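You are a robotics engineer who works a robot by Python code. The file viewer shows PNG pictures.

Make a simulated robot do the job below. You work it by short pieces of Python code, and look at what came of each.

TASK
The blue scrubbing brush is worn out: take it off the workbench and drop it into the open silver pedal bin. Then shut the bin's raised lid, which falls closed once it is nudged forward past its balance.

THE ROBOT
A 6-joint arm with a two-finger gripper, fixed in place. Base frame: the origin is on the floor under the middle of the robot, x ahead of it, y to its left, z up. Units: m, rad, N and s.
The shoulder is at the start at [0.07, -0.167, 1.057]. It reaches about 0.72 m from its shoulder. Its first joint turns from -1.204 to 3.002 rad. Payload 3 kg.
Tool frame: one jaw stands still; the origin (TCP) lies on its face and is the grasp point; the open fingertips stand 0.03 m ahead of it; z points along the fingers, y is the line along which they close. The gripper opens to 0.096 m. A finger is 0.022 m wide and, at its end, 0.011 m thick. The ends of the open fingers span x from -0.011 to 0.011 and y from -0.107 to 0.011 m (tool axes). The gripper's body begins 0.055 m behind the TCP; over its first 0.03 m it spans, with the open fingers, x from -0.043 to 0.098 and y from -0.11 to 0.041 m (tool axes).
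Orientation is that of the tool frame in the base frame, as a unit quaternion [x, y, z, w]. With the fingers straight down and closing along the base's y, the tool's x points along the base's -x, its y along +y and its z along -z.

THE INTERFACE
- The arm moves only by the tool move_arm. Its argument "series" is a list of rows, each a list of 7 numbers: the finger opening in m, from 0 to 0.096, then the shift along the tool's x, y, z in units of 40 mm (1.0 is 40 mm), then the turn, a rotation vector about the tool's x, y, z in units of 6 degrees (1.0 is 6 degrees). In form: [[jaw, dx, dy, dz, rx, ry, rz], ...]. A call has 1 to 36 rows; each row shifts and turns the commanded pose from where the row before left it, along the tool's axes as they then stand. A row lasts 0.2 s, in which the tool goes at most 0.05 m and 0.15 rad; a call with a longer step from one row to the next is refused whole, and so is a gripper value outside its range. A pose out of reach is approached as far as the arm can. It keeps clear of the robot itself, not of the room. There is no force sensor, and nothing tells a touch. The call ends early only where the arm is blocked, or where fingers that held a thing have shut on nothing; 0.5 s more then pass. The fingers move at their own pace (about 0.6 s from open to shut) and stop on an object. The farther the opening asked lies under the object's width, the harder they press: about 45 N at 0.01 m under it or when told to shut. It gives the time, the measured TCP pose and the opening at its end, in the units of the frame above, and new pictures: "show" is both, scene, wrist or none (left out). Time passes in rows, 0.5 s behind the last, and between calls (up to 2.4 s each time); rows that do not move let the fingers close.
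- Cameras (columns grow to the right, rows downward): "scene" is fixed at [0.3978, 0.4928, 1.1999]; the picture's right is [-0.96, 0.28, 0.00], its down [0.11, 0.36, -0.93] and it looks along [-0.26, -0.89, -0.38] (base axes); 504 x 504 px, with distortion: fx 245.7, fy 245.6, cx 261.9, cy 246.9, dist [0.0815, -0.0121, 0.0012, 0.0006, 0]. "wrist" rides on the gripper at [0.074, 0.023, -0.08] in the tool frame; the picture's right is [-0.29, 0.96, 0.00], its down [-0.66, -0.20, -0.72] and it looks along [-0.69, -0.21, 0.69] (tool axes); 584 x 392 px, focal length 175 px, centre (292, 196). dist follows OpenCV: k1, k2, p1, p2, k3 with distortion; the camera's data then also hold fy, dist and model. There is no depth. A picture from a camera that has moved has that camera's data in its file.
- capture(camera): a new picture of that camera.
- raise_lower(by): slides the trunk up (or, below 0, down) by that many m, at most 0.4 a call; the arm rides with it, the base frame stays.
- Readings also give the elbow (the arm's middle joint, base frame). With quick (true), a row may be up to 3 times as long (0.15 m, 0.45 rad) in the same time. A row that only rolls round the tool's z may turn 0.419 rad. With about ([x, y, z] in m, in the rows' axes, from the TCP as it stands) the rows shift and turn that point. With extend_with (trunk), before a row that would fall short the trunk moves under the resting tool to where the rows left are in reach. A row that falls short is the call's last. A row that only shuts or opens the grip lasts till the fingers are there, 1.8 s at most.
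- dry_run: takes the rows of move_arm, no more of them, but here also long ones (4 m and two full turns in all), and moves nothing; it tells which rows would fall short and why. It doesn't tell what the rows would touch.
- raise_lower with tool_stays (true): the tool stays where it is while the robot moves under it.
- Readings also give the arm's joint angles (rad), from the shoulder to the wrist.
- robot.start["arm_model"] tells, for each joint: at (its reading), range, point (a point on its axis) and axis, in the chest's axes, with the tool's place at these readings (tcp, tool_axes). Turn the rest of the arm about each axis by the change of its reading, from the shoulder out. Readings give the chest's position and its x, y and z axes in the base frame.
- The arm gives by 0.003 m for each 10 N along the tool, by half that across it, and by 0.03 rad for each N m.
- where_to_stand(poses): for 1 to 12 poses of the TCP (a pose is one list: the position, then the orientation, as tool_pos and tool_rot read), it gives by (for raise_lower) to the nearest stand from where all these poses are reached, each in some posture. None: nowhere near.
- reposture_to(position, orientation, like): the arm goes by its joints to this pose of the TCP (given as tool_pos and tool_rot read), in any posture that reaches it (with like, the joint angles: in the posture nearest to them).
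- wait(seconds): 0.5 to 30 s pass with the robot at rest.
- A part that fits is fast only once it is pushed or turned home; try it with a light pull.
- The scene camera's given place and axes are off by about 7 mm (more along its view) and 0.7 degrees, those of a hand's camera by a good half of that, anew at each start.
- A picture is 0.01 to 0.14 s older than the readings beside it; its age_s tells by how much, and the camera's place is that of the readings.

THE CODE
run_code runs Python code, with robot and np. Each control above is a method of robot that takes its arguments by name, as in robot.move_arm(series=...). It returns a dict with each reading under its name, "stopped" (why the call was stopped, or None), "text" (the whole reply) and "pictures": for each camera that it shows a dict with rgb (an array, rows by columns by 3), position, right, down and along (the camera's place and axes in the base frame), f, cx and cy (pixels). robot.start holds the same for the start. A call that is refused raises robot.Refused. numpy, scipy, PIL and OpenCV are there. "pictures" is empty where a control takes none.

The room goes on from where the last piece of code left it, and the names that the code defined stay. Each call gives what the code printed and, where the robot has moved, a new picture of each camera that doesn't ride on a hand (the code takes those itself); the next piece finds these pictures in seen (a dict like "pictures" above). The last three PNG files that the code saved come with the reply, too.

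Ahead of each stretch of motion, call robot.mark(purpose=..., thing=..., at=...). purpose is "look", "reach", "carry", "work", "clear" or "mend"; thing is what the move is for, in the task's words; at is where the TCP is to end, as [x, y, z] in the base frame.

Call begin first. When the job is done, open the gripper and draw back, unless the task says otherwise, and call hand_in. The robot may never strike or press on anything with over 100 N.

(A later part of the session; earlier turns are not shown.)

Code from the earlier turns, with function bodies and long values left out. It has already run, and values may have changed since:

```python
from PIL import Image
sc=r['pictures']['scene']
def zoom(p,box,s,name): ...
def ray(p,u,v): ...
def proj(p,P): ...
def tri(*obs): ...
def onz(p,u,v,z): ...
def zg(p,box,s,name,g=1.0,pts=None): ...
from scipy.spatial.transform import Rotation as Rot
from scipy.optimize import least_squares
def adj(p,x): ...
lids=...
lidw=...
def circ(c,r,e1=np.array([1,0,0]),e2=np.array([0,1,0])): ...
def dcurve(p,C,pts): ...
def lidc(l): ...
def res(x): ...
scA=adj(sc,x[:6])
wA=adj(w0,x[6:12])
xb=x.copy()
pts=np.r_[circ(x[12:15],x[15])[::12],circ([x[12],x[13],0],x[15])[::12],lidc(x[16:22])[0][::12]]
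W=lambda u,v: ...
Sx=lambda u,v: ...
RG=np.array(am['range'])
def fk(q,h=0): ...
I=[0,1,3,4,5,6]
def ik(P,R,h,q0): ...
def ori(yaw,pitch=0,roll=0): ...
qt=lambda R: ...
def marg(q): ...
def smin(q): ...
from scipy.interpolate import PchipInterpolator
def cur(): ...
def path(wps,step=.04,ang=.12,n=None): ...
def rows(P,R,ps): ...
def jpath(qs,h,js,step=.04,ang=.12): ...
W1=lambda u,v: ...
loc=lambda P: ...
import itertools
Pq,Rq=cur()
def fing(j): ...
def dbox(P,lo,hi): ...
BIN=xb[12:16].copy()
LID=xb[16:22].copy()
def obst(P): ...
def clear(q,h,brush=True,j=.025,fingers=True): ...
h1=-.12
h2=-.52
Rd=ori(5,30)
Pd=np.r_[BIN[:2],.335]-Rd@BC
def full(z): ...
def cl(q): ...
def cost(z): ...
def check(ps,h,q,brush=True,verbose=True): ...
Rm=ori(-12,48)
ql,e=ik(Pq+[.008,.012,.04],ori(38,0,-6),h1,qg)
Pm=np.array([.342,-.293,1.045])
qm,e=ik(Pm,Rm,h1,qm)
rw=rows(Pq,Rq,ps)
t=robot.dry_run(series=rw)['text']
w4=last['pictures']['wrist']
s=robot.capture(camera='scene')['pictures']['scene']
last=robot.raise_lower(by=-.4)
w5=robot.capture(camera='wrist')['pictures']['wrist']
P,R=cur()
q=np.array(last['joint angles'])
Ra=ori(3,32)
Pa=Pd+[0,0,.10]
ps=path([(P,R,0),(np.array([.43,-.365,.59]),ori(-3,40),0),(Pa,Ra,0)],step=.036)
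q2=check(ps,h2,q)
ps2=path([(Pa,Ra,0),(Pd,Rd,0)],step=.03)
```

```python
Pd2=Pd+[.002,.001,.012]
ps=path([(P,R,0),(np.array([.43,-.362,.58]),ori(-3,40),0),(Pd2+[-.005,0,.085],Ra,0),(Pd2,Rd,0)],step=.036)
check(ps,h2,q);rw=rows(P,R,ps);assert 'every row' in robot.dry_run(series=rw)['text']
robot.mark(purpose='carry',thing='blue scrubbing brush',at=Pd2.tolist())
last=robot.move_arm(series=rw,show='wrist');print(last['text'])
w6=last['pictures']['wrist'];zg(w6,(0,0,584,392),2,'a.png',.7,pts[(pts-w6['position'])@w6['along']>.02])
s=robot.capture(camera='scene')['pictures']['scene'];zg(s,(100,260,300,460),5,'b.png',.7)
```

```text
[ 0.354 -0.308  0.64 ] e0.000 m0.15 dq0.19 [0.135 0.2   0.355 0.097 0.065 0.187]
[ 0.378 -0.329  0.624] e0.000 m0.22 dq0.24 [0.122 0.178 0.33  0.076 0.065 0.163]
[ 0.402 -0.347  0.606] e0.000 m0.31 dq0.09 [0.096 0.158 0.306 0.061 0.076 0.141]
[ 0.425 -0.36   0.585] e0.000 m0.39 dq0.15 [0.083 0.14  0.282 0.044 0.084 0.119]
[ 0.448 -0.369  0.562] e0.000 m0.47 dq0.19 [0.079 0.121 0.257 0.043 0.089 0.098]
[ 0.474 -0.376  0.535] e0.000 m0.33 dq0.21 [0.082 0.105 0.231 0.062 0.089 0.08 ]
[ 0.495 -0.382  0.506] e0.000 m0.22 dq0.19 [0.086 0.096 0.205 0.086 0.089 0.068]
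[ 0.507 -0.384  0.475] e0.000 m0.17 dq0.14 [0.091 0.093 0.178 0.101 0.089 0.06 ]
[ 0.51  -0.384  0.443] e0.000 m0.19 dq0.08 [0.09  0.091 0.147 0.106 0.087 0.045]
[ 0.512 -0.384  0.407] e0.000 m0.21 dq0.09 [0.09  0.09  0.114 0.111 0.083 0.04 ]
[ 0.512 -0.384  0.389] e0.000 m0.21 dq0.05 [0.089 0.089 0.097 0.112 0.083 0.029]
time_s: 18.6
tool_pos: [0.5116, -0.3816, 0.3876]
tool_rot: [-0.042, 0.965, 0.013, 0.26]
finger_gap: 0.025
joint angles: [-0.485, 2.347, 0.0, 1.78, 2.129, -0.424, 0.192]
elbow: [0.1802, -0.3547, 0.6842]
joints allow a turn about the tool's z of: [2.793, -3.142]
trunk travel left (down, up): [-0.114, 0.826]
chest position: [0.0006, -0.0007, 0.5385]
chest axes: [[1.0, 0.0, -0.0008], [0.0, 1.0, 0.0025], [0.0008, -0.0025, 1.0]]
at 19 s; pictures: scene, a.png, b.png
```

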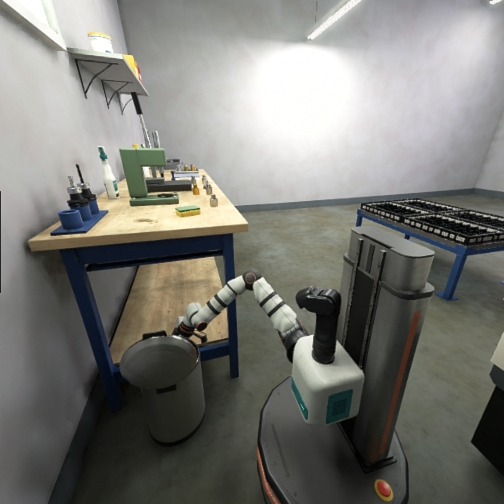

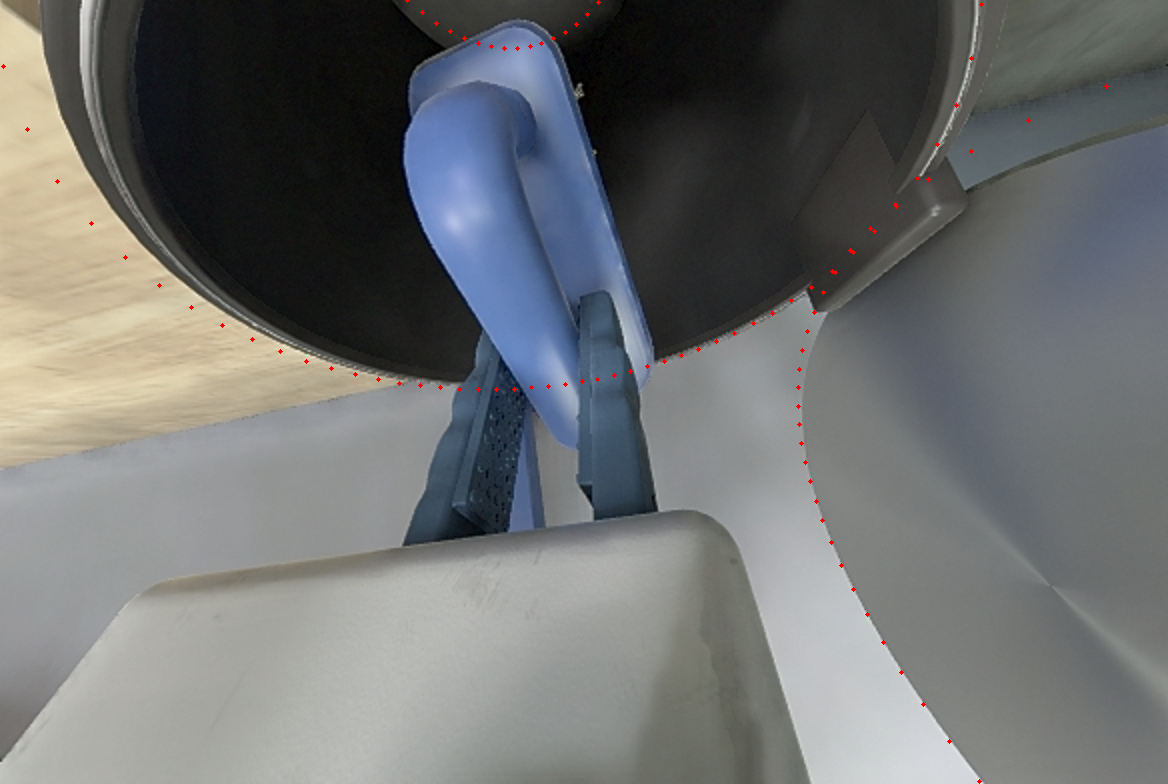

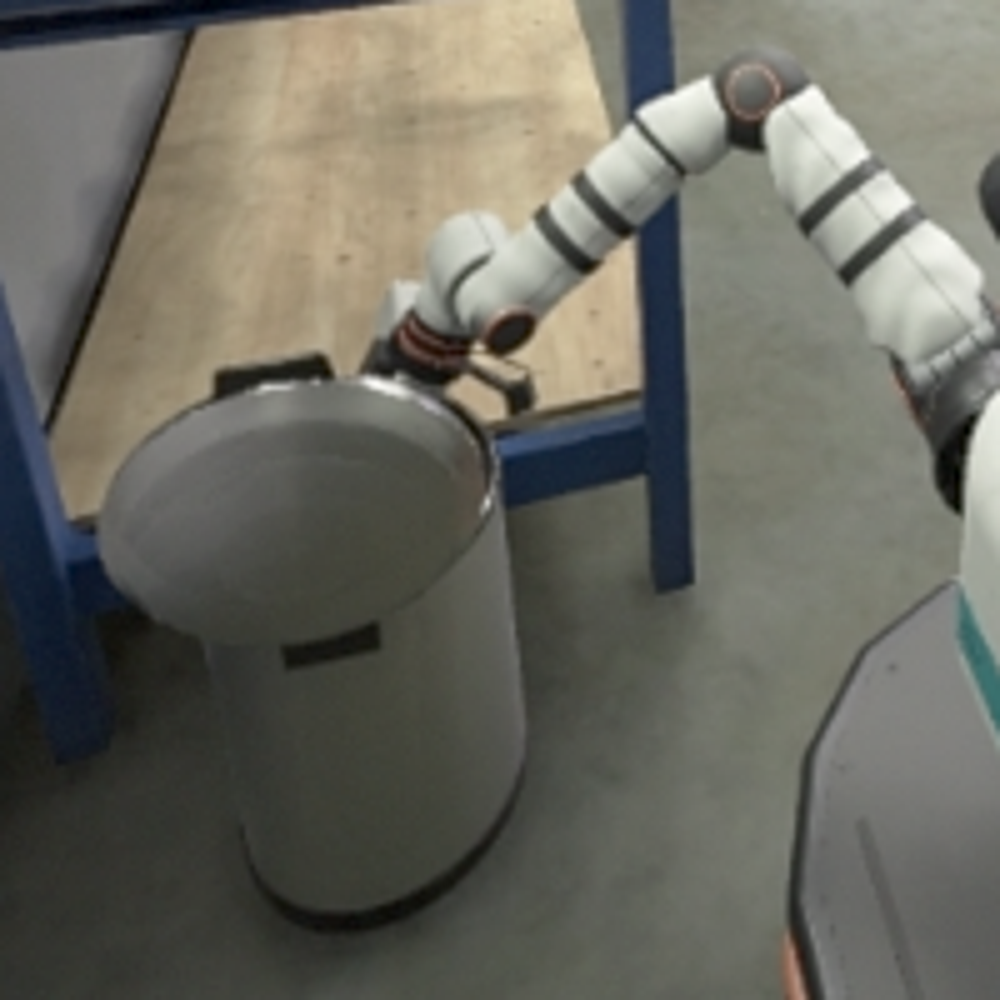

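```python
P,R=cur()
robot.mark(purpose='clear',thing='blue scrubbing brush',at=P.tolist())
last=robot.move_arm(series=[[.06,0,0,0,0,0,0]],show='wrist');print(last['text'])
w7=robot.capture(camera='wrist')['pictures']['wrist'];zg(w7,(0,0,584,392),2,'a.png',.6)
zg(w5,(300,0,420,160),6,'b.png',.7)
```

```text
time_s: 19.7
tool_pos: [0.5132, -0.3838, 0.3887]
tool_rot: [-0.042, 0.965, 0.013, 0.26]
finger_gap: 0.0604
joint angles: [-0.49, 2.354, 0.0, 1.77, 2.157, -0.424, 0.171]
elbow: [0.1819, -0.3503, 0.6874]
joints allow a turn about the tool's z of: [2.793, -3.142]
trunk travel left (down, up): [-0.114, 0.826]
chest position: [0.0006, -0.0006, 0.5385]
chest axes: [[1.0, 0.0, -0.0007], [0.0, 1.0, 0.0024], [0.0007, -0.0024, 1.0]]
at 20 s; pictures: scene, a.png, b.png
```

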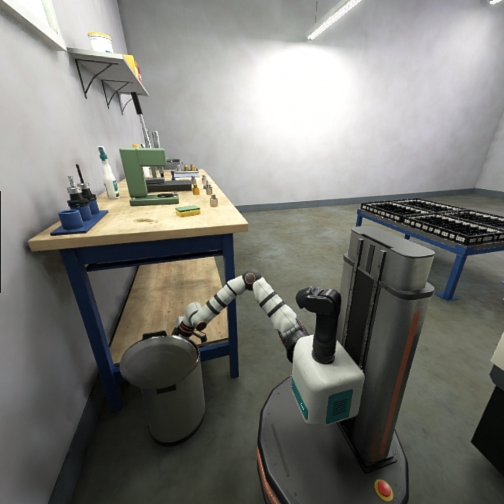

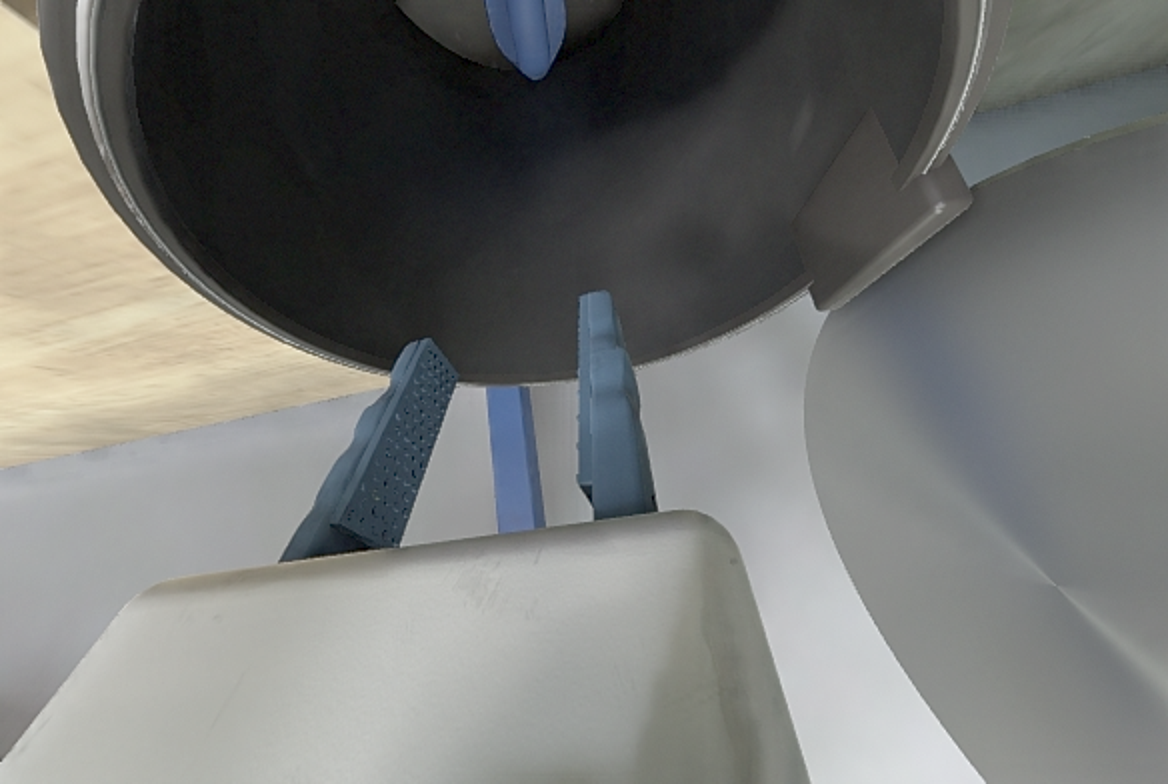

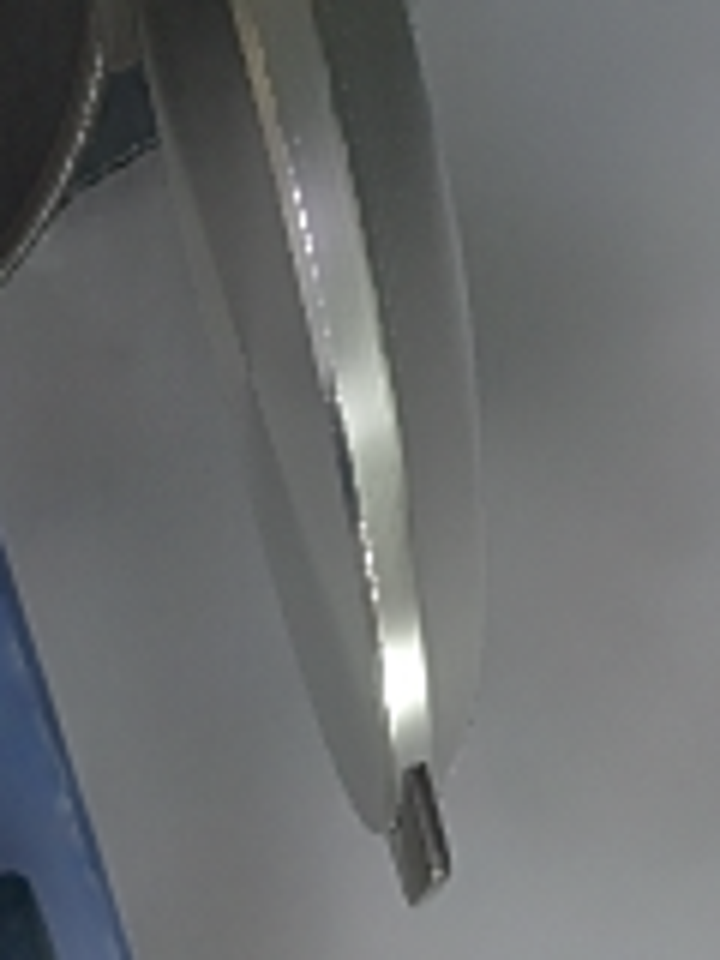

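```python
l5=[(300+u/6,v/6) for u,v in[(140,10),(175,170),(240,430),(290,650),(340,795),(375,832),(385,690),(355,510),(305,320),(235,20)]]
l7=[(u/2,v/2) for u,v in[(1160,122),(1060,153),(985,185),(825,325),(806,400),(815,490),(850,590),(900,690),(975,780)]]
def res2(l):
    C=lidc(l)[0]
    Cv=C[(C-w7['position'])@w7['along']>.02]
    return np.r_[dcurve(w5,C,l5),np.array(dcurve(w7,Cv,l7))/2,dcurve(wA,C,lidw),np.array(dcurve(scA,C+lidc(l)[3]*.004,lids))]
S2=least_squares(res2,LID,x_scale=.01);print(S2.cost,S2.x);LID=S2.x
_,e1,e2,bk=lidc(LID);e3=np.cross(e2,e1);LL=lambda X:((X-LID[:3])@np.array([e1,e2,e3]).T).round(4)
t=tri((w5,300+450/6,870/6),(scA,110+438/8,320+88/8));print('tab',t,LL(t[0]))
for uv in[(478,450),(486,620),(400,420)]:
    o,d=ray(w5,300+uv[0]/6,uv[1]/6)
    print(uv,[LL(o+d*((LID[:3]+e1*k-o)@e1)/(d@e1)) for k in(-.08,-.04,0)])
HG=LID[:3]-e2*LID[3];print('hinge',HG,'top',LID[:3]+e2*LID[3])
q=np.array(last['joint angles'])
for yaw,pit in[(0,55),(10,55),(0,65),(10,65),(15,50)]:
    Rn=ori(yaw,pit);tip=LID[:3]-e1*.062+e2*.068+e3*.06;Pn=tip-Rn[:,2]*.03
    qn,e=ik(Pn,Rn,h2,qm);print(yaw,pit,Pn,qn.round(2),round(e,3),clear(qn,h2,False,0.).round(3))
```

```text
14.467294608808723 [ 0.5456 -0.2546  0.4741  0.1246 -0.066   0.06  ]
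tab (array([ 0.5117, -0.2351,  0.6156]), [0.0004, 0.0004]) [-0.0351  0.1423  0.0087]
(478, 450) [array([-0.08  ,  0.0761,  0.0252]), array([-0.04  ,  0.0594,  0.0347]), array([0.    , 0.0427, 0.0442])]
(486, 620) [array([-0.08  ,  0.1052,  0.0193]), array([-0.04  ,  0.0936,  0.0278]), array([0.    , 0.0821, 0.0363])]
(400, 420) [array([-0.08  ,  0.0651,  0.0145]), array([-0.04  ,  0.0464,  0.0221]), array([0.    , 0.0277, 0.0298])]
hinge [ 0.5451 -0.2621  0.3497] top [ 0.5461 -0.2472  0.5984]
0 55 [ 0.4634 -0.1867  0.5556] [ 0.08  2.57  0.    2.48  0.87 -0.45  1.85] 0.005 [0.134 0.061 0.257 0.21  0.016 0.172]
10 55 [ 0.4638 -0.191   0.5556] [ 0.11  2.42  0.    2.45  1.03 -0.39  1.49] 0.0 [0.13  0.057 0.253 0.193 0.013 0.166]
0 65 [ 0.4608 -0.1867  0.551 ] [ 0.01  2.4   0.    2.51  0.5  -0.66  2.04] 0.006 [0.123 0.056 0.245 0.216 0.019 0.154]
10 65 [ 0.4612 -0.1914  0.551 ] [ 0.06  2.07  0.    2.51  0.63 -0.64  1.58] 0.003 [0.105 0.052 0.237 0.195 0.011 0.144]
15 50 [ 0.4658 -0.1927  0.5576] [ 0.11  2.57  0.    2.4   1.47 -0.22  1.11] 0.004 [0.137 0.055 0.254 0.186 0.01  0.17 ]
at 20 s; pictures: none, as the robot has not moved
```

```python
out=[]
for yaw,pit,ang in itertools.product((10,20,30),(40,50,60,70),(35,50)):
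    Rn=ori(yaw,pit);u=-e1*np.cos(np.radians(ang))+e2*np.sin(np.radians(ang));o=[]
    for rr,b in[(.092,.055),(.155,.045),(.165,-.01)]:
        qn,e=ik(LID[:3]+u*rr+e3*b-Rn[:,2]*.03,Rn,h2,qm);o.append([e,marg(qn),abs(qn[5]),clear(qn,h2,False,0.)[4]])
    o=np.array(o)
    if o[:,0].max()<.002: out.append([yaw,pit,ang,*o[:,1],o[:,2].min(),*o[:,3]])
print(np.array(out).round(3))
```

```text
[]
at 20 s; pictures: none, as the robot has not moved
```

```python
for yaw,pit,ang in itertools.product((0,15,30),(45,60),(50,75)):
    Rn=ori(yaw,pit);u=-e1*np.cos(np.radians(ang))+e2*np.sin(np.radians(ang));o=[]
    for rr,b in[(.095,.052),(.17,.045),(.18,-.01)]:
        qn,e=ik(LID[:3]+u*rr+e3*b-Rn[:,2]*.03,Rn,h2,qm);o.append('e%.3f q2 %.2f q4 %.2f q5 %.2f q6 %.2f'%(e,qn[1],qn[3],qn[4],qn[5]))
    print(yaw,pit,ang,o)
```

```text
0 45 50 ['e0.028 q2 2.57 q4 2.44 q5 1.24 q6 -0.38', 'e0.045 q2 2.57 q4 2.51 q5 1.69 q6 -0.44', 'e0.023 q2 2.57 q4 2.34 q5 2.16 q6 -0.62']
0 45 75 ['e0.043 q2 2.57 q4 2.31 q5 1.13 q6 -0.30', 'e0.068 q2 2.57 q4 2.34 q5 1.35 q6 -0.31', 'e0.055 q2 2.57 q4 2.22 q5 1.87 q6 -0.43']
0 60 50 ['e0.000 q2 2.44 q4 2.50 q5 0.75 q6 -0.57', 'e0.019 q2 2.57 q4 2.51 q5 1.40 q6 -0.42', 'e0.003 q2 2.13 q4 2.51 q5 1.51 q6 -0.88']
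0 60 75 ['e0.005 q2 2.57 q4 2.33 q5 0.71 q6 -0.40', 'e0.025 q2 2.57 q4 2.35 q5 1.06 q6 -0.34', 'e0.010 q2 2.57 q4 2.26 q5 1.58 q6 -0.38']
15 45 50 ['e0.021 q2 2.57 q4 2.39 q5 1.60 q6 -0.24', 'e0.040 q2 2.57 q4 2.45 q5 2.13 q6 -0.38', 'e0.012 q2 2.57 q4 2.15 q5 2.60 q6 -0.70']
15 45 75 ['e0.036 q2 2.57 q4 2.27 q5 1.37 q6 -0.17', 'e0.065 q2 2.57 q4 2.31 q5 1.54 q6 -0.21', 'e0.052 q2 2.57 q4 1.90 q5 2.79 q6 -0.62']
15 60 50 ['e0.000 q2 2.09 q4 2.47 q5 1.02 q6 -0.53', 'e0.001 q2 2.30 q4 2.51 q5 1.65 q6 -0.50', 'e0.008 q2 1.58 q4 2.40 q5 1.58 q6 -1.28']
15 60 75 ['e0.000 q2 2.38 q4 2.28 q5 0.96 q6 -0.24', 'e0.016 q2 2.57 q4 2.29 q5 1.49 q6 -0.16', 'e0.015 q2 2.57 q4 2.11 q5 2.44 q6 -0.31']
30 45 50 ['e0.036 q2 2.47 q4 2.36 q5 1.94 q6 -0.22', 'e0.034 q2 2.57 q4 2.17 q5 2.86 q6 -0.61', 'e0.005 q2 2.54 q4 1.96 q5 2.86 q6 -0.85']
30 45 75 ['e0.049 q2 2.57 q4 2.25 q5 1.57 q6 -0.06', 'e0.077 q2 2.57 q4 2.29 q5 1.67 q6 -0.11', 'e0.053 q2 2.57 q4 1.85 q5 2.86 q6 -0.69']
30 60 50 ['e0.000 q2 2.11 q4 2.35 q5 1.73 q6 -0.34', 'e0.001 q2 2.24 q4 2.35 q5 2.27 q6 -0.49', 'e0.012 q2 1.77 q4 2.20 q5 2.01 q6 -1.05']
30 60 75 ['e0.014 q2 2.40 q4 2.25 q5 1.64 q6 -0.03', 'e0.038 q2 2.46 q4 2.28 q5 1.73 q6 -0.08', 'e0.026 q2 2.43 q4 1.93 q5 2.86 q6 -0.54']
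at 20 s; pictures: none, as the robot has not moved
```

```python
FB=np.array([[x_,y_*(.011+.1*(.03-z_)),z_] for x_ in(-.011,.011) for y_ in(-1,1) for z_ in np.linspace(-.05,.03,9)])
CAM=np.array(list(itertools.product([.06,.1],[0,.045],[-.06,-.11])))
BD=np.array(list(itertools.product([-.043,0,.03],np.linspace(-.11,.041,7),[-.055,-.1])))
EM=np.array([e1,e2,e3]).T
def dlid(P,a=0):
    Rr=Rot.from_rotvec(e1*a).as_matrix()   # a>0: falls forward
    L=(((P-HG)@Rr+HG)-LID[:3])@EM;r=np.hypot(L[:,0],L[:,1]);tk=np.interp(r,[0,.08,.105,.125],[.028,.026,.02,.011])
    d=np.hypot(np.maximum(r-LID[3],0),np.maximum(np.maximum(L[:,2]-tk,-L[:,2]),0))
    d=d+np.minimum(np.maximum(r-LID[3],np.maximum(L[:,2]-tk,-L[:,2])),0)
    return np.minimum(d,dbox(L,[-.036,.1,0],[.036,.144,.01]))
def handc(q,a=0):
    p,R=fk(q,h2);return dlid(FB@R.T+p[-1],a).min(),dlid(np.r_[BD,CAM]@R.T+p[-1],a).min()
q0=np.array(last['joint angles']);P,R=cur()
qu,e=ik(P+[-.025,.012,.09],ori(5,36),h2,q0);print(qu,e)
ts=np.linspace(1,4,16)
def tipL(q): p,R=fk(q,h2);return (p[-1]+R[:,2]*.03-LID[:3])@EM
def r3(z):
    qs=np.array([q0,qu]+[full(v) for v in z.reshape(3,6)]);Q=PchipInterpolator(np.arange(5),qs)(ts)
    c=np.array([handc(q) for q in Q]);t=tipL(qs[-1])
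    r=list(300*np.maximum(np.where(ts>3.3,.016,.022)-c[:,0],0))+list(300*np.maximum(.028-c[:,1],0))
    r+=[300*max(np.hypot(t[0],t[1])-.092,0),300*max(.055-t[1],0),300*max(.05-t[2],0),100*(tipL(qs[2])[2]+.025),100*max(.035-tipL(qs[3])[2],0)]
    r+=list((np.diff(qs,axis=0)*[1,1,0,1,.4,.7,.4]).ravel()*.6)+list(6*np.diff([tipL(q) for q in qs],axis=0).ravel())+[3*fk(qs[-1])[1][2,1]]
    return r
z0=np.array([[.2,2.3,2.35,1.6,-.5,1.],[.25,2.3,2.42,1.5,-.45,1.1],[.1,2.2,2.42,1.1,-.45,1.4]]).ravel()
lo=RG[I,0]+.07;hi=RG[I,1]-.07;hi[4]=-.3
S3=least_squares(r3,z0,bounds=(np.tile(lo,3),np.tile(hi,3)),diff_step=1e-3,max_nfev=60)
QS=np.array([q0,qu]+[full(v) for v in S3.x.reshape(3,6)]);print(S3.cost,QS)
for q in PchipInterpolator(np.arange(5),QS)(ts): p,r=fk(q,h2);print(p[-1].round(3),r[:,2].round(2),tipL(q).round(3),np.round(handc(q),3))
```

```text
[-0.0598  2.1273  0.      1.948   1.8597 -0.7158  0.3607] 6.672090917828706e-13
1.172228978782638 [[-0.49    2.354   0.      1.77    2.157  -0.424   0.171 ]
 [-0.0598  2.1273  0.      1.948   1.8597 -0.7158  0.3607]
 [ 0.4232  2.315   0.      2.3162  1.7739 -0.6352  1.5655]
 [ 0.3564  2.2509  0.      2.4139  1.3913 -0.441   1.1714]
 [ 0.0881  2.2007  0.      2.4237  0.8591 -0.4442  1.4523]]
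[ 0.488 -0.372  0.479] [ 0.59  0.05 -0.81] [-0.032 -0.027 -0.117] [0.105 0.084]
[ 0.487 -0.353  0.517] [ 0.65  0.06 -0.76] [-0.033  0.014 -0.1  ] [0.089 0.072]
[ 0.477 -0.328  0.56 ] [ 0.71  0.06 -0.7 ] [-0.042  0.061 -0.078] [0.065 0.059]
[ 0.462 -0.303  0.597] [ 0.77  0.06 -0.64] [-0.057  0.1   -0.057] [0.042 0.08 ]
[ 0.447 -0.282  0.619] [ 0.8   0.06 -0.59] [-0.073  0.125 -0.038] [0.032 0.103]
[ 0.44  -0.269  0.624] [ 0.82  0.07 -0.57] [-0.08   0.131 -0.025] [0.033 0.108]
[ 0.44  -0.258  0.622] [ 0.83  0.1  -0.56] [-0.08   0.13  -0.013] [0.027 0.104]
[ 0.443 -0.244  0.622] [ 0.84  0.14 -0.53] [-0.078  0.132  0.001] [0.022 0.098]
[ 0.446 -0.231  0.623] [ 0.85  0.18 -0.49] [-0.075  0.135  0.016] [0.022 0.093]
[ 0.449 -0.22   0.624] [ 0.86  0.21 -0.46] [-0.073  0.138  0.028] [0.024 0.087]
[ 0.452 -0.214  0.624] [ 0.87  0.22 -0.44] [-0.07   0.139  0.034] [0.025 0.084]
[ 0.456 -0.211  0.62 ] [ 0.87  0.22 -0.44] [-0.066  0.135  0.037] [0.023 0.078]
[ 0.461 -0.208  0.611] [ 0.87  0.21 -0.44] [-0.062  0.126  0.041] [0.02  0.069]
[ 0.466 -0.205  0.598] [ 0.87  0.21 -0.45] [-0.057  0.113  0.046] [0.018 0.057]
[ 0.471 -0.201  0.581] [ 0.86  0.21 -0.47] [-0.053  0.097  0.051] [0.017 0.042]
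[ 0.475 -0.196  0.563] [ 0.85  0.21 -0.48] [-0.049  0.078  0.057] [0.016 0.028]
at 20 s; pictures: none, as the robot has not moved
```

```python
psL,QL=jpath(QS,h2,[.06,.03,0,0,0],step=.036)
pe,Re=psL[-1][:2];pe2=pe-Re[:,2]*.004;psL[-1]=(pe2,Re,0)
for (p,r,j),q in zip(psL,QL): print(p.round(3),round(j,3),np.round(handc(q),3),clear(q,h2,False,j)[[0,1,3,5]].round(3))
Pp=pe2+np.array([-.008,-.135,-.004]);Rp=ori(4,60)
psP=path([(pe2,Re,0),(Pp,Rp,0)],step=.022)
q=QS[-1];A=np.radians(np.arange(0,93,.5))
for p,r,j in psP:
    q,e=ik(p,r,h2,q);c=np.array([handc(q,a) for a in A]);k=np.where(c[:,0]<=0)[0];k=k[-1] if len(k) else 0
    print(p.round(3),round(e,3),round(marg(q),2),'lid angle',np.degrees(A[k]),'body clr',c[k:,1].min().round(3))
print(robot.dry_run(series=rows(P,R,psL+psP))['text'])
```

```text
[ 0.502 -0.39   0.4  ] 0.054 [0.118 0.096] [0.076 0.099 0.103 0.055]
[ 0.489 -0.39   0.431] 0.042 [0.12  0.098] [0.063 0.101 0.09  0.077]
[ 0.488 -0.379  0.463] 0.033 [0.111 0.089] [0.065 0.092 0.086 0.111]
[ 0.488 -0.365  0.494] 0.027 [0.099 0.079] [0.071 0.084 0.084 0.133]
[ 0.486 -0.35   0.523] 0.023 [0.086 0.069] [0.081 0.08  0.083 0.152]
[ 0.481 -0.337  0.546] 0.02 [0.073 0.06 ] [0.091 0.081 0.089 0.164]
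[ 0.476 -0.325  0.566] 0.017 [0.062 0.06 ] [0.1   0.086 0.104 0.174]
[ 0.469 -0.313  0.583] 0.014 [0.051 0.069] [0.109 0.093 0.12  0.185]
[ 0.461 -0.302  0.599] 0.012 [0.041 0.082] [0.119 0.101 0.125 0.196]
[ 0.453 -0.29   0.612] 0.008 [0.032 0.096] [0.13  0.111 0.126 0.208]
[ 0.443 -0.276  0.623] 0.003 [0.033 0.107] [0.136 0.121 0.129 0.222]
[ 0.44  -0.258  0.622] 0.0 [0.028 0.105] [0.14  0.118 0.142 0.219]
[ 0.442 -0.249  0.621] 0.0 [0.023 0.101] [0.142 0.116 0.151 0.212]
[ 0.444 -0.241  0.622] 0.0 [0.022 0.097] [0.143 0.113 0.157 0.207]
[ 0.446 -0.233  0.623] 0.0 [0.022 0.093] [0.144 0.111 0.157 0.204]
[ 0.448 -0.226  0.624] 0.0 [0.022 0.09 ] [0.145 0.109 0.159 0.202]
[ 0.45  -0.219  0.624] 0.0 [0.024 0.087] [0.144 0.107 0.163 0.203]
[ 0.453 -0.213  0.623] 0.0 [0.025 0.083] [0.14  0.104 0.168 0.206]
[ 0.462 -0.208  0.608] 0.0 [0.02  0.066] [0.131 0.087 0.177 0.197]
[ 0.472 -0.2    0.579] 0.0 [0.016 0.04 ] [0.122 0.062 0.186 0.172]
[ 0.471 -0.197  0.565] 0 [0.016 0.028] [0.117 0.05  0.192 0.156]
[ 0.471 -0.206  0.564] 0.0 0.07 lid angle 0.0 body clr 0.022
[ 0.47  -0.226  0.564] 0.0 0.08 lid angle 3.5 body clr 0.028
[ 0.469 -0.245  0.563] 0.0 0.09 lid angle 9.0 body clr 0.033
[ 0.467 -0.264  0.563] 0.0 0.11 lid angle 14.999999999999998 body clr 0.038
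[ 0.466 -0.284  0.562] 0.005 0.15 lid angle 20.0 body clr 0.04
[ 0.465 -0.303  0.561] 0.012 0.2 lid angle 25.0 body clr 0.042
[ 0.464 -0.322  0.561] 0.018 0.25 lid angle 29.500000000000004 body clr 0.046
[ 0.463 -0.332  0.561] 0.02 0.27 lid angle 31.5 body clr 0.047
would fall short: row 26, 27, 28, 29 (row 26: the arm can't take that pose from this posture; short by 0.012 m and 0.017 rad; the last pose is in reach with the trunk moved by -0.05 m; with extend_with the robot looks for a place from which the rows are in reach)
at 20 s; pictures: scene
```

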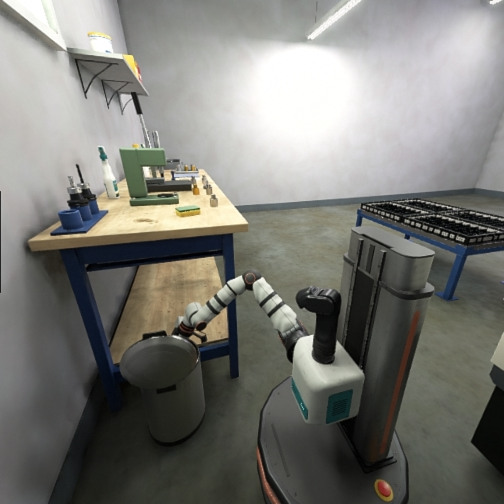

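```python
QS2=QS.copy();QS2[2,6]=.85;QS2[3,6]=1.15;QS2[1]=ik(P+[-.02,.018,.09],ori(5,37),h2,q0)[0]
psL,QL=jpath(QS2,h2,[.06,.03,0,0,0],step=.038)
pe,Re=psL[-1][:2];pe2=pe-Re[:,2]*.004;psL[-1]=(pe2,Re,0)
psL=[(p,r,j) for (p,r,_),j in zip(psL,[.06,.045,.03,.015]+[0]*30)]
for (p,r,j),q in zip(psL,QL): print(p.round(3),round(j,3),np.round(handc(q),3),clear(q,h2,False,j)[[0,1,3,5]].round(3))
Pp=np.array([.478,-.31,.562]);Rp=ori(-2,57)
psP=path([(pe2,Re,0),(Pp,Rp,0)],step=.02)
q=QS[-1]
for p,r,j in psP:
    q,e=ik(p,r,h2,q);c=np.array([handc(q,a) for a in A]);k=np.where(c[:,0]<=0)[0];k=k[-1] if len(k) else 0
    print(p.round(3),round(e,3),q.round(2),'lid angle',np.degrees(A[k]).round(),'body clr',c[k:,1].min().round(3))
print(robot.dry_run(series=rows(P,R,psL+psP))['text'])
```

```text
[ 0.503 -0.389  0.402] 0.06 [0.116 0.094] [0.076 0.097 0.103 0.053]
[ 0.494 -0.384  0.435] 0.045 [0.114 0.092] [0.067 0.095 0.093 0.084]
[ 0.493 -0.371  0.468] 0.03 [0.103 0.082] [0.07  0.085 0.09  0.113]
[ 0.492 -0.355  0.5  ] 0.015 [0.089 0.07 ] [0.077 0.076 0.091 0.135]
[ 0.488 -0.339  0.532] 0 [0.075 0.058] [0.088 0.074 0.093 0.159]
[ 0.48  -0.322  0.562] 0 [0.06  0.059] [0.101 0.08  0.095 0.183]
[ 0.468 -0.304  0.59 ] 0 [0.045 0.072] [0.115 0.093 0.1   0.206]
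[ 0.452 -0.285  0.615] 0 [0.032 0.095] [0.131 0.113 0.109 0.227]
[ 0.44  -0.259  0.621] 0 [0.026 0.104] [0.141 0.118 0.132 0.226]
[ 0.446 -0.232  0.622] 0 [0.022 0.094] [0.144 0.11  0.153 0.213]
[ 0.453 -0.214  0.623] 0 [0.025 0.083] [0.141 0.104 0.168 0.206]
[ 0.462 -0.207  0.607] 0 [0.02  0.065] [0.131 0.087 0.179 0.192]
[ 0.472 -0.2    0.579] 0 [0.017 0.04 ] [0.122 0.062 0.188 0.169]
[ 0.471 -0.197  0.565] 0 [0.016 0.028] [0.117 0.05  0.192 0.156]
[ 0.472 -0.206  0.564] 0.0 [ 0.13  2.15  0.    2.43  0.95 -0.5   1.36] lid angle 0.0 body clr 0.022
[ 0.473 -0.225  0.564] 0.0 [ 0.16  2.09  0.    2.42  1.02 -0.58  1.26] lid angle 4.0 body clr 0.028
[ 0.474 -0.244  0.564] 0.0 [ 0.19  2.02  0.    2.4   1.08 -0.67  1.18] lid angle 9.0 body clr 0.032
[ 0.475 -0.263  0.563] 0.0 [ 0.22  1.95  0.    2.38  1.11 -0.75  1.11] lid angle 15.0 body clr 0.035
[ 0.476 -0.282  0.563] 0.0 [ 0.24  1.88  0.    2.35  1.14 -0.84  1.06] lid angle 21.0 body clr 0.037
[ 0.477 -0.301  0.562] 0.0 [ 0.27  1.82  0.    2.32  1.15 -0.91  1.01] lid angle 26.0 body clr 0.04
[ 0.478 -0.31   0.562] 0.0 [ 0.28  1.8   0.    2.3   1.15 -0.95  0.99] lid angle 29.0 body clr 0.042
every row is in reach
at 20 s; pictures: scene
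```

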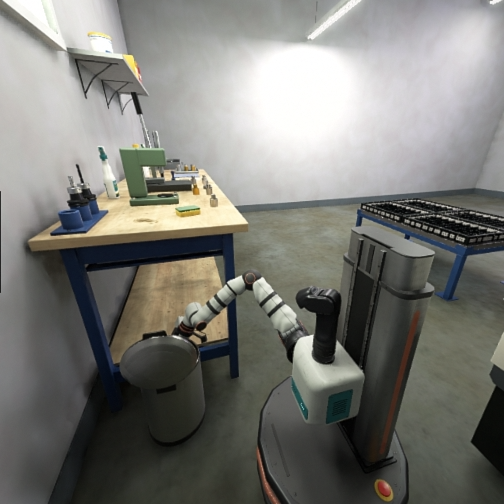

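```python
psL,QL=jpath(QS2,h2,[.06,.03,0,0,0],step=.033,ang=.105);psL[-1]=(pe2,Re,0)
psL=[(p,r,j) for (p,r,_),j in zip(psL,[.06,.045,.03,.015]+[0]*30)]
rw=rows(P,R,psL);assert 'every row' in robot.dry_run(series=rw)['text']
robot.mark(purpose='reach',thing="bin's raised lid",at=pe2.tolist())
last=robot.move_arm(series=rw,show='wrist');print(last['text'])
w8=last['pictures']['wrist'];zg(w8,(0,0,584,392),2,'a.png',.7,lidc(LID)[0][::12])
s=robot.capture(camera='scene')['pictures']['scene'];zg(s,(100,260,300,460),5,'b.png',.7)
```

```text
time_s: 23.3
tool_pos: [0.4691, -0.1979, 0.5654]
tool_rot: [-0.097, 0.856, 0.066, 0.503]
finger_gap: 0.0
joint angles: [0.12, 2.178, 0.0, 2.447, 0.915, -0.473, 1.398]
elbow: [0.0821, -0.3814, 0.6904]
joints allow a turn about the tool's z of: [1.571, -4.363]
trunk travel left (down, up): [-0.114, 0.826]
chest position: [0.0003, -0.0004, 0.5385]
chest axes: [[1.0, 0.0, -0.0002], [0.0, 1.0, 0.002], [0.0002, -0.002, 1.0]]
at 23 s; pictures: scene, a.png, b.png
```

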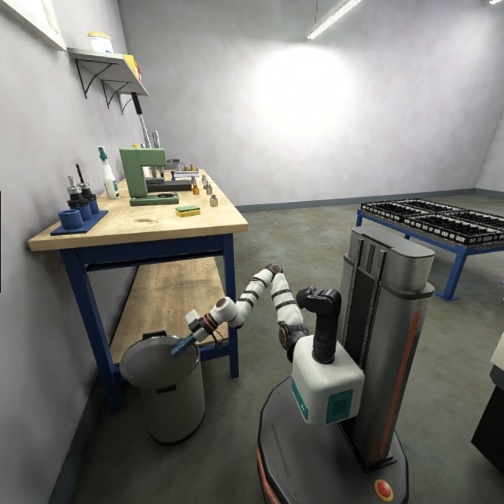

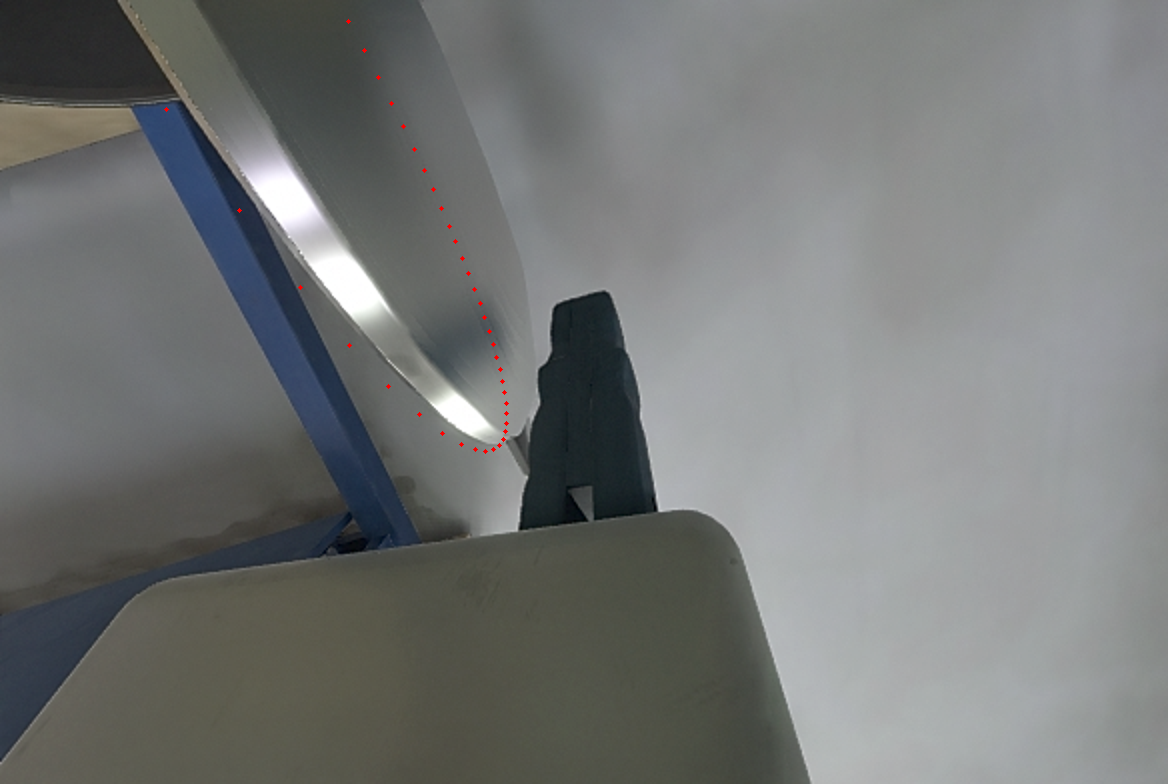

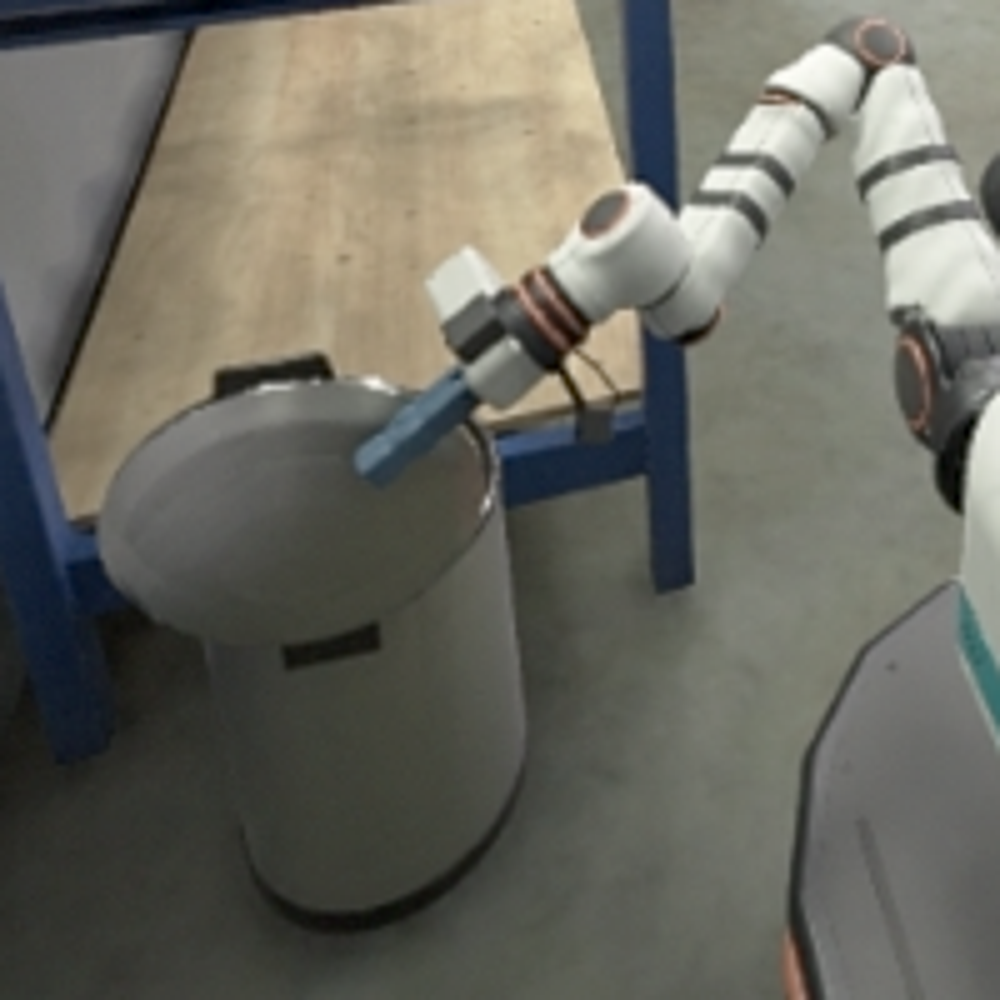

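```python
P,R=cur();psP=path([(P,R,0),(Pp,Rp,0)],step=.018)
rw=rows(P,R,psP);assert 'every row' in robot.dry_run(series=rw)['text']
robot.mark(purpose='work',thing="bin's raised lid",at=Pp.tolist())
last=robot.move_arm(series=rw,show='wrist');print(last['text'])
w9=last['pictures']['wrist'];zg(w9,(0,0,584,392),2,'a.png',.7)
s=robot.capture(camera='scene')['pictures']['scene'];zg(s,(100,260,300,460),5,'b.png',.7)
```

```text
time_s: 25.3
tool_pos: [0.4795, -0.309, 0.5617]
tool_rot: [0.017, 0.88, -0.009, 0.475]
finger_gap: 0.0
joint angles: [0.26, 1.836, 0.0, 2.307, 1.147, -0.922, 1.014]
elbow: [0.0754, -0.4185, 0.6106]
joints allow a turn about the tool's z of: [1.92, -4.014]
trunk travel left (down, up): [-0.114, 0.826]
chest position: [0.0003, -0.0006, 0.5385]
chest axes: [[1.0, 0.0, -0.0002], [0.0, 1.0, 0.0024], [0.0002, -0.0024, 1.0]]
at 26 s; pictures: scene, a.png, b.png
```

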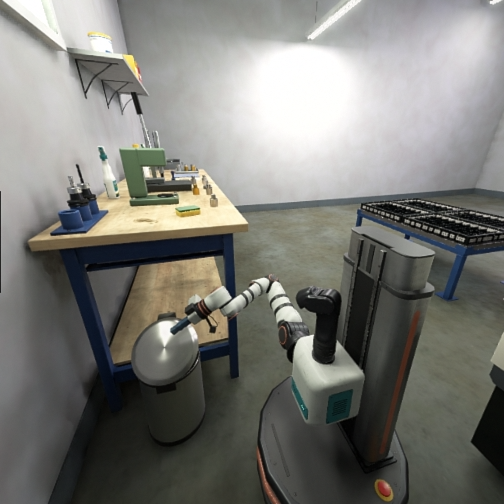

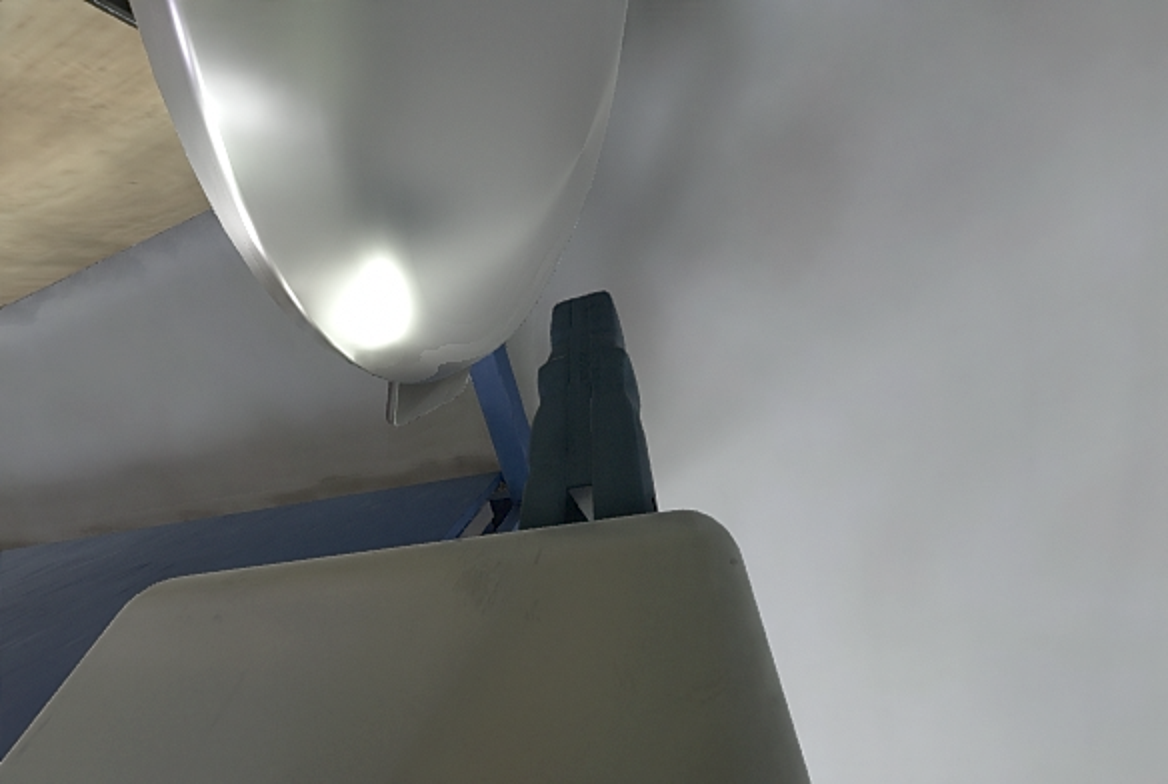

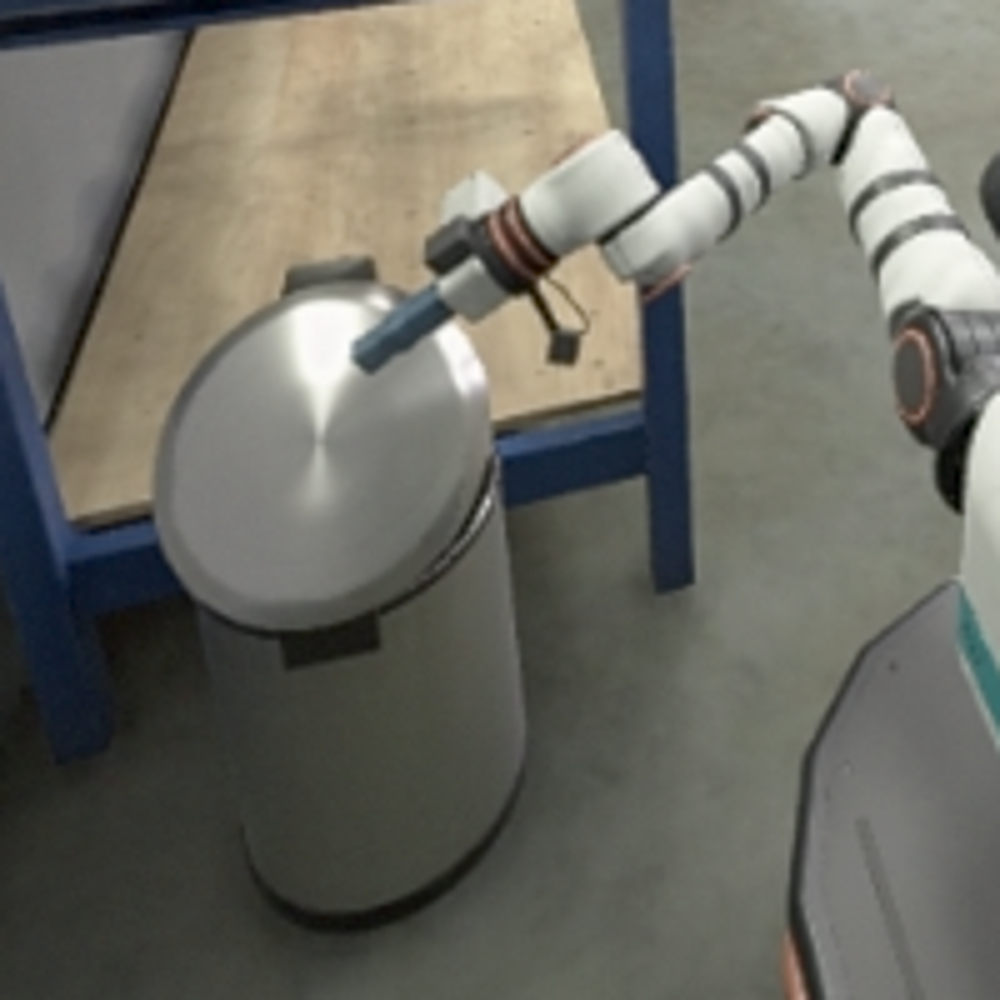

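```python
s=robot.capture(camera='scene')['pictures']['scene'];zg(s,(100,280,280,460),5,'b.png',.7)
P,R=cur();Pr=np.array([.39,-.30,.63]);psR=path([(P,R,0.02),(Pr,ori(-5,48),.096)],step=.035)
print(robot.dry_run(series=rows(P,R,psR))['text']);check(psR,h2,np.array(last['joint angles']),False)
```

```text
every row is in reach
[ 0.468 -0.308  0.57 ] e0.000 m0.19 dq0.08 [0.083 0.075 0.246 0.105 0.047 0.18 ]
[ 0.446 -0.306  0.587] e0.000 m0.17 dq0.15 [0.094 0.1   0.27  0.101 0.047 0.208]
[ 0.424 -0.303  0.604] e0.000 m0.16 dq0.18 [0.114 0.126 0.295 0.102 0.051 0.23 ]
[ 0.401 -0.301  0.621] e0.000 m0.17 dq0.22 [0.139 0.152 0.32  0.102 0.067 0.246]
[ 0.39 -0.3   0.63] e0.000 m0.19 dq0.13 [0.134 0.165 0.333 0.101 0.078 0.255]
at 26 s; pictures: scene, b.png
```

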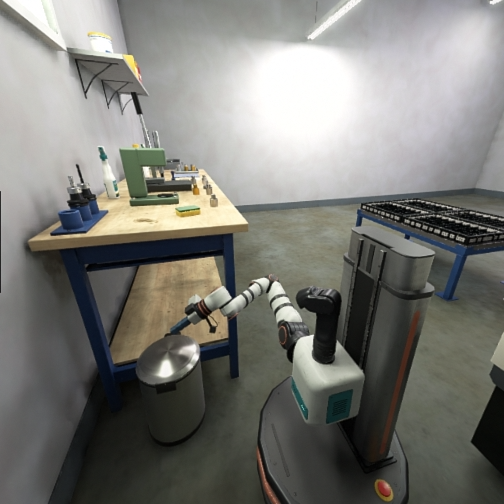

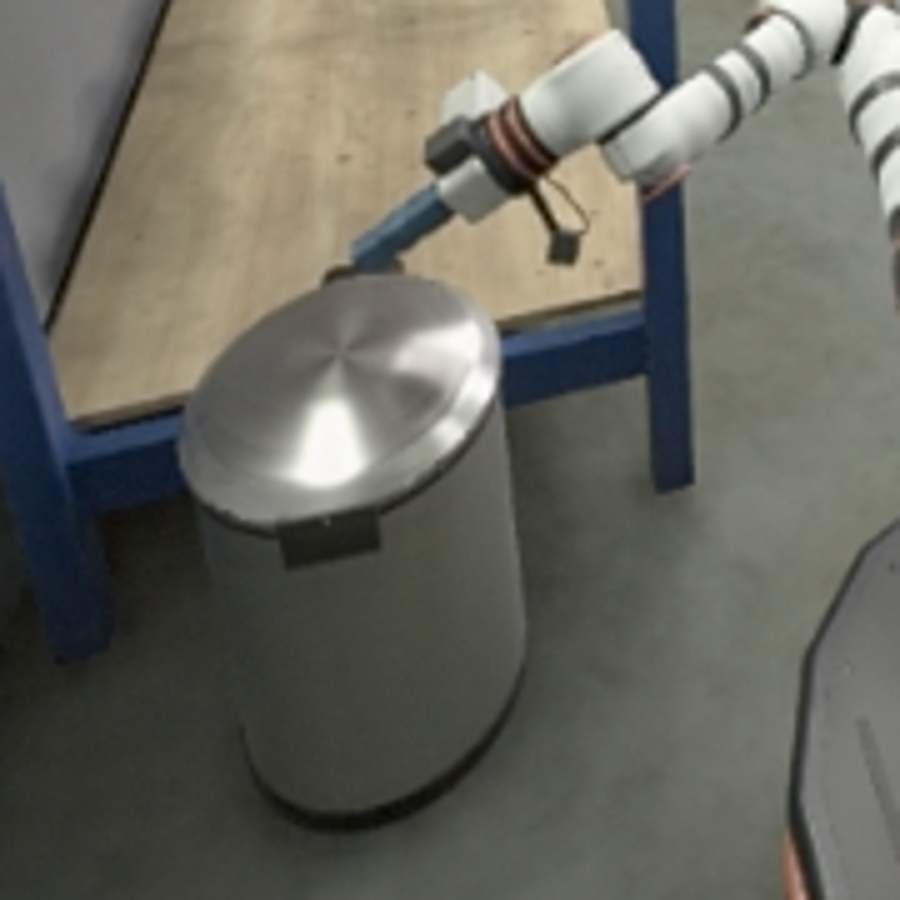

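```python
robot.mark(purpose='clear',thing="bin's lid",at=Pr.tolist())
last=robot.move_arm(series=rows(P,R,psR),show='both');print(last['text'])
fl=circ([BIN[0]+.002,BIN[1]+.004,.355],.124)[::15]
zg(last['pictures']['wrist'],(0,0,584,392),2,'a.png',.7,fl)
s=adj(last['pictures']['scene'],xb[:6]);zg(s,(110,310,230,455),6,'b.png',.7,fl)
Image.fromarray(np.vstack([sc['rgb'][135:250,20:260],s['rgb'][135:250,20:260]])).resize((960,920),Image.BICUBIC).save('c.png')
```

```text
time_s: 27.5
tool_pos: [0.3891, -0.2986, 0.6301]
tool_rot: [0.04, 0.911, -0.017, 0.411]
finger_gap: 0.0953
joint angles: [0.625, 2.244, 0.0, 2.347, 1.866, -0.993, 0.827]
elbow: [-0.0018, -0.3706, 0.6894]
joints allow a turn about the tool's z of: [2.094, -3.84]
trunk travel left (down, up): [-0.114, 0.826]
chest position: [0.0001, -0.0004, 0.5385]
chest axes: [[1.0, 0.0, 0.0003], [0.0, 1.0, 0.0021], [-0.0003, -0.0021, 1.0]]
at 27 s; pictures: scene, a.png, b.png, c.png
```

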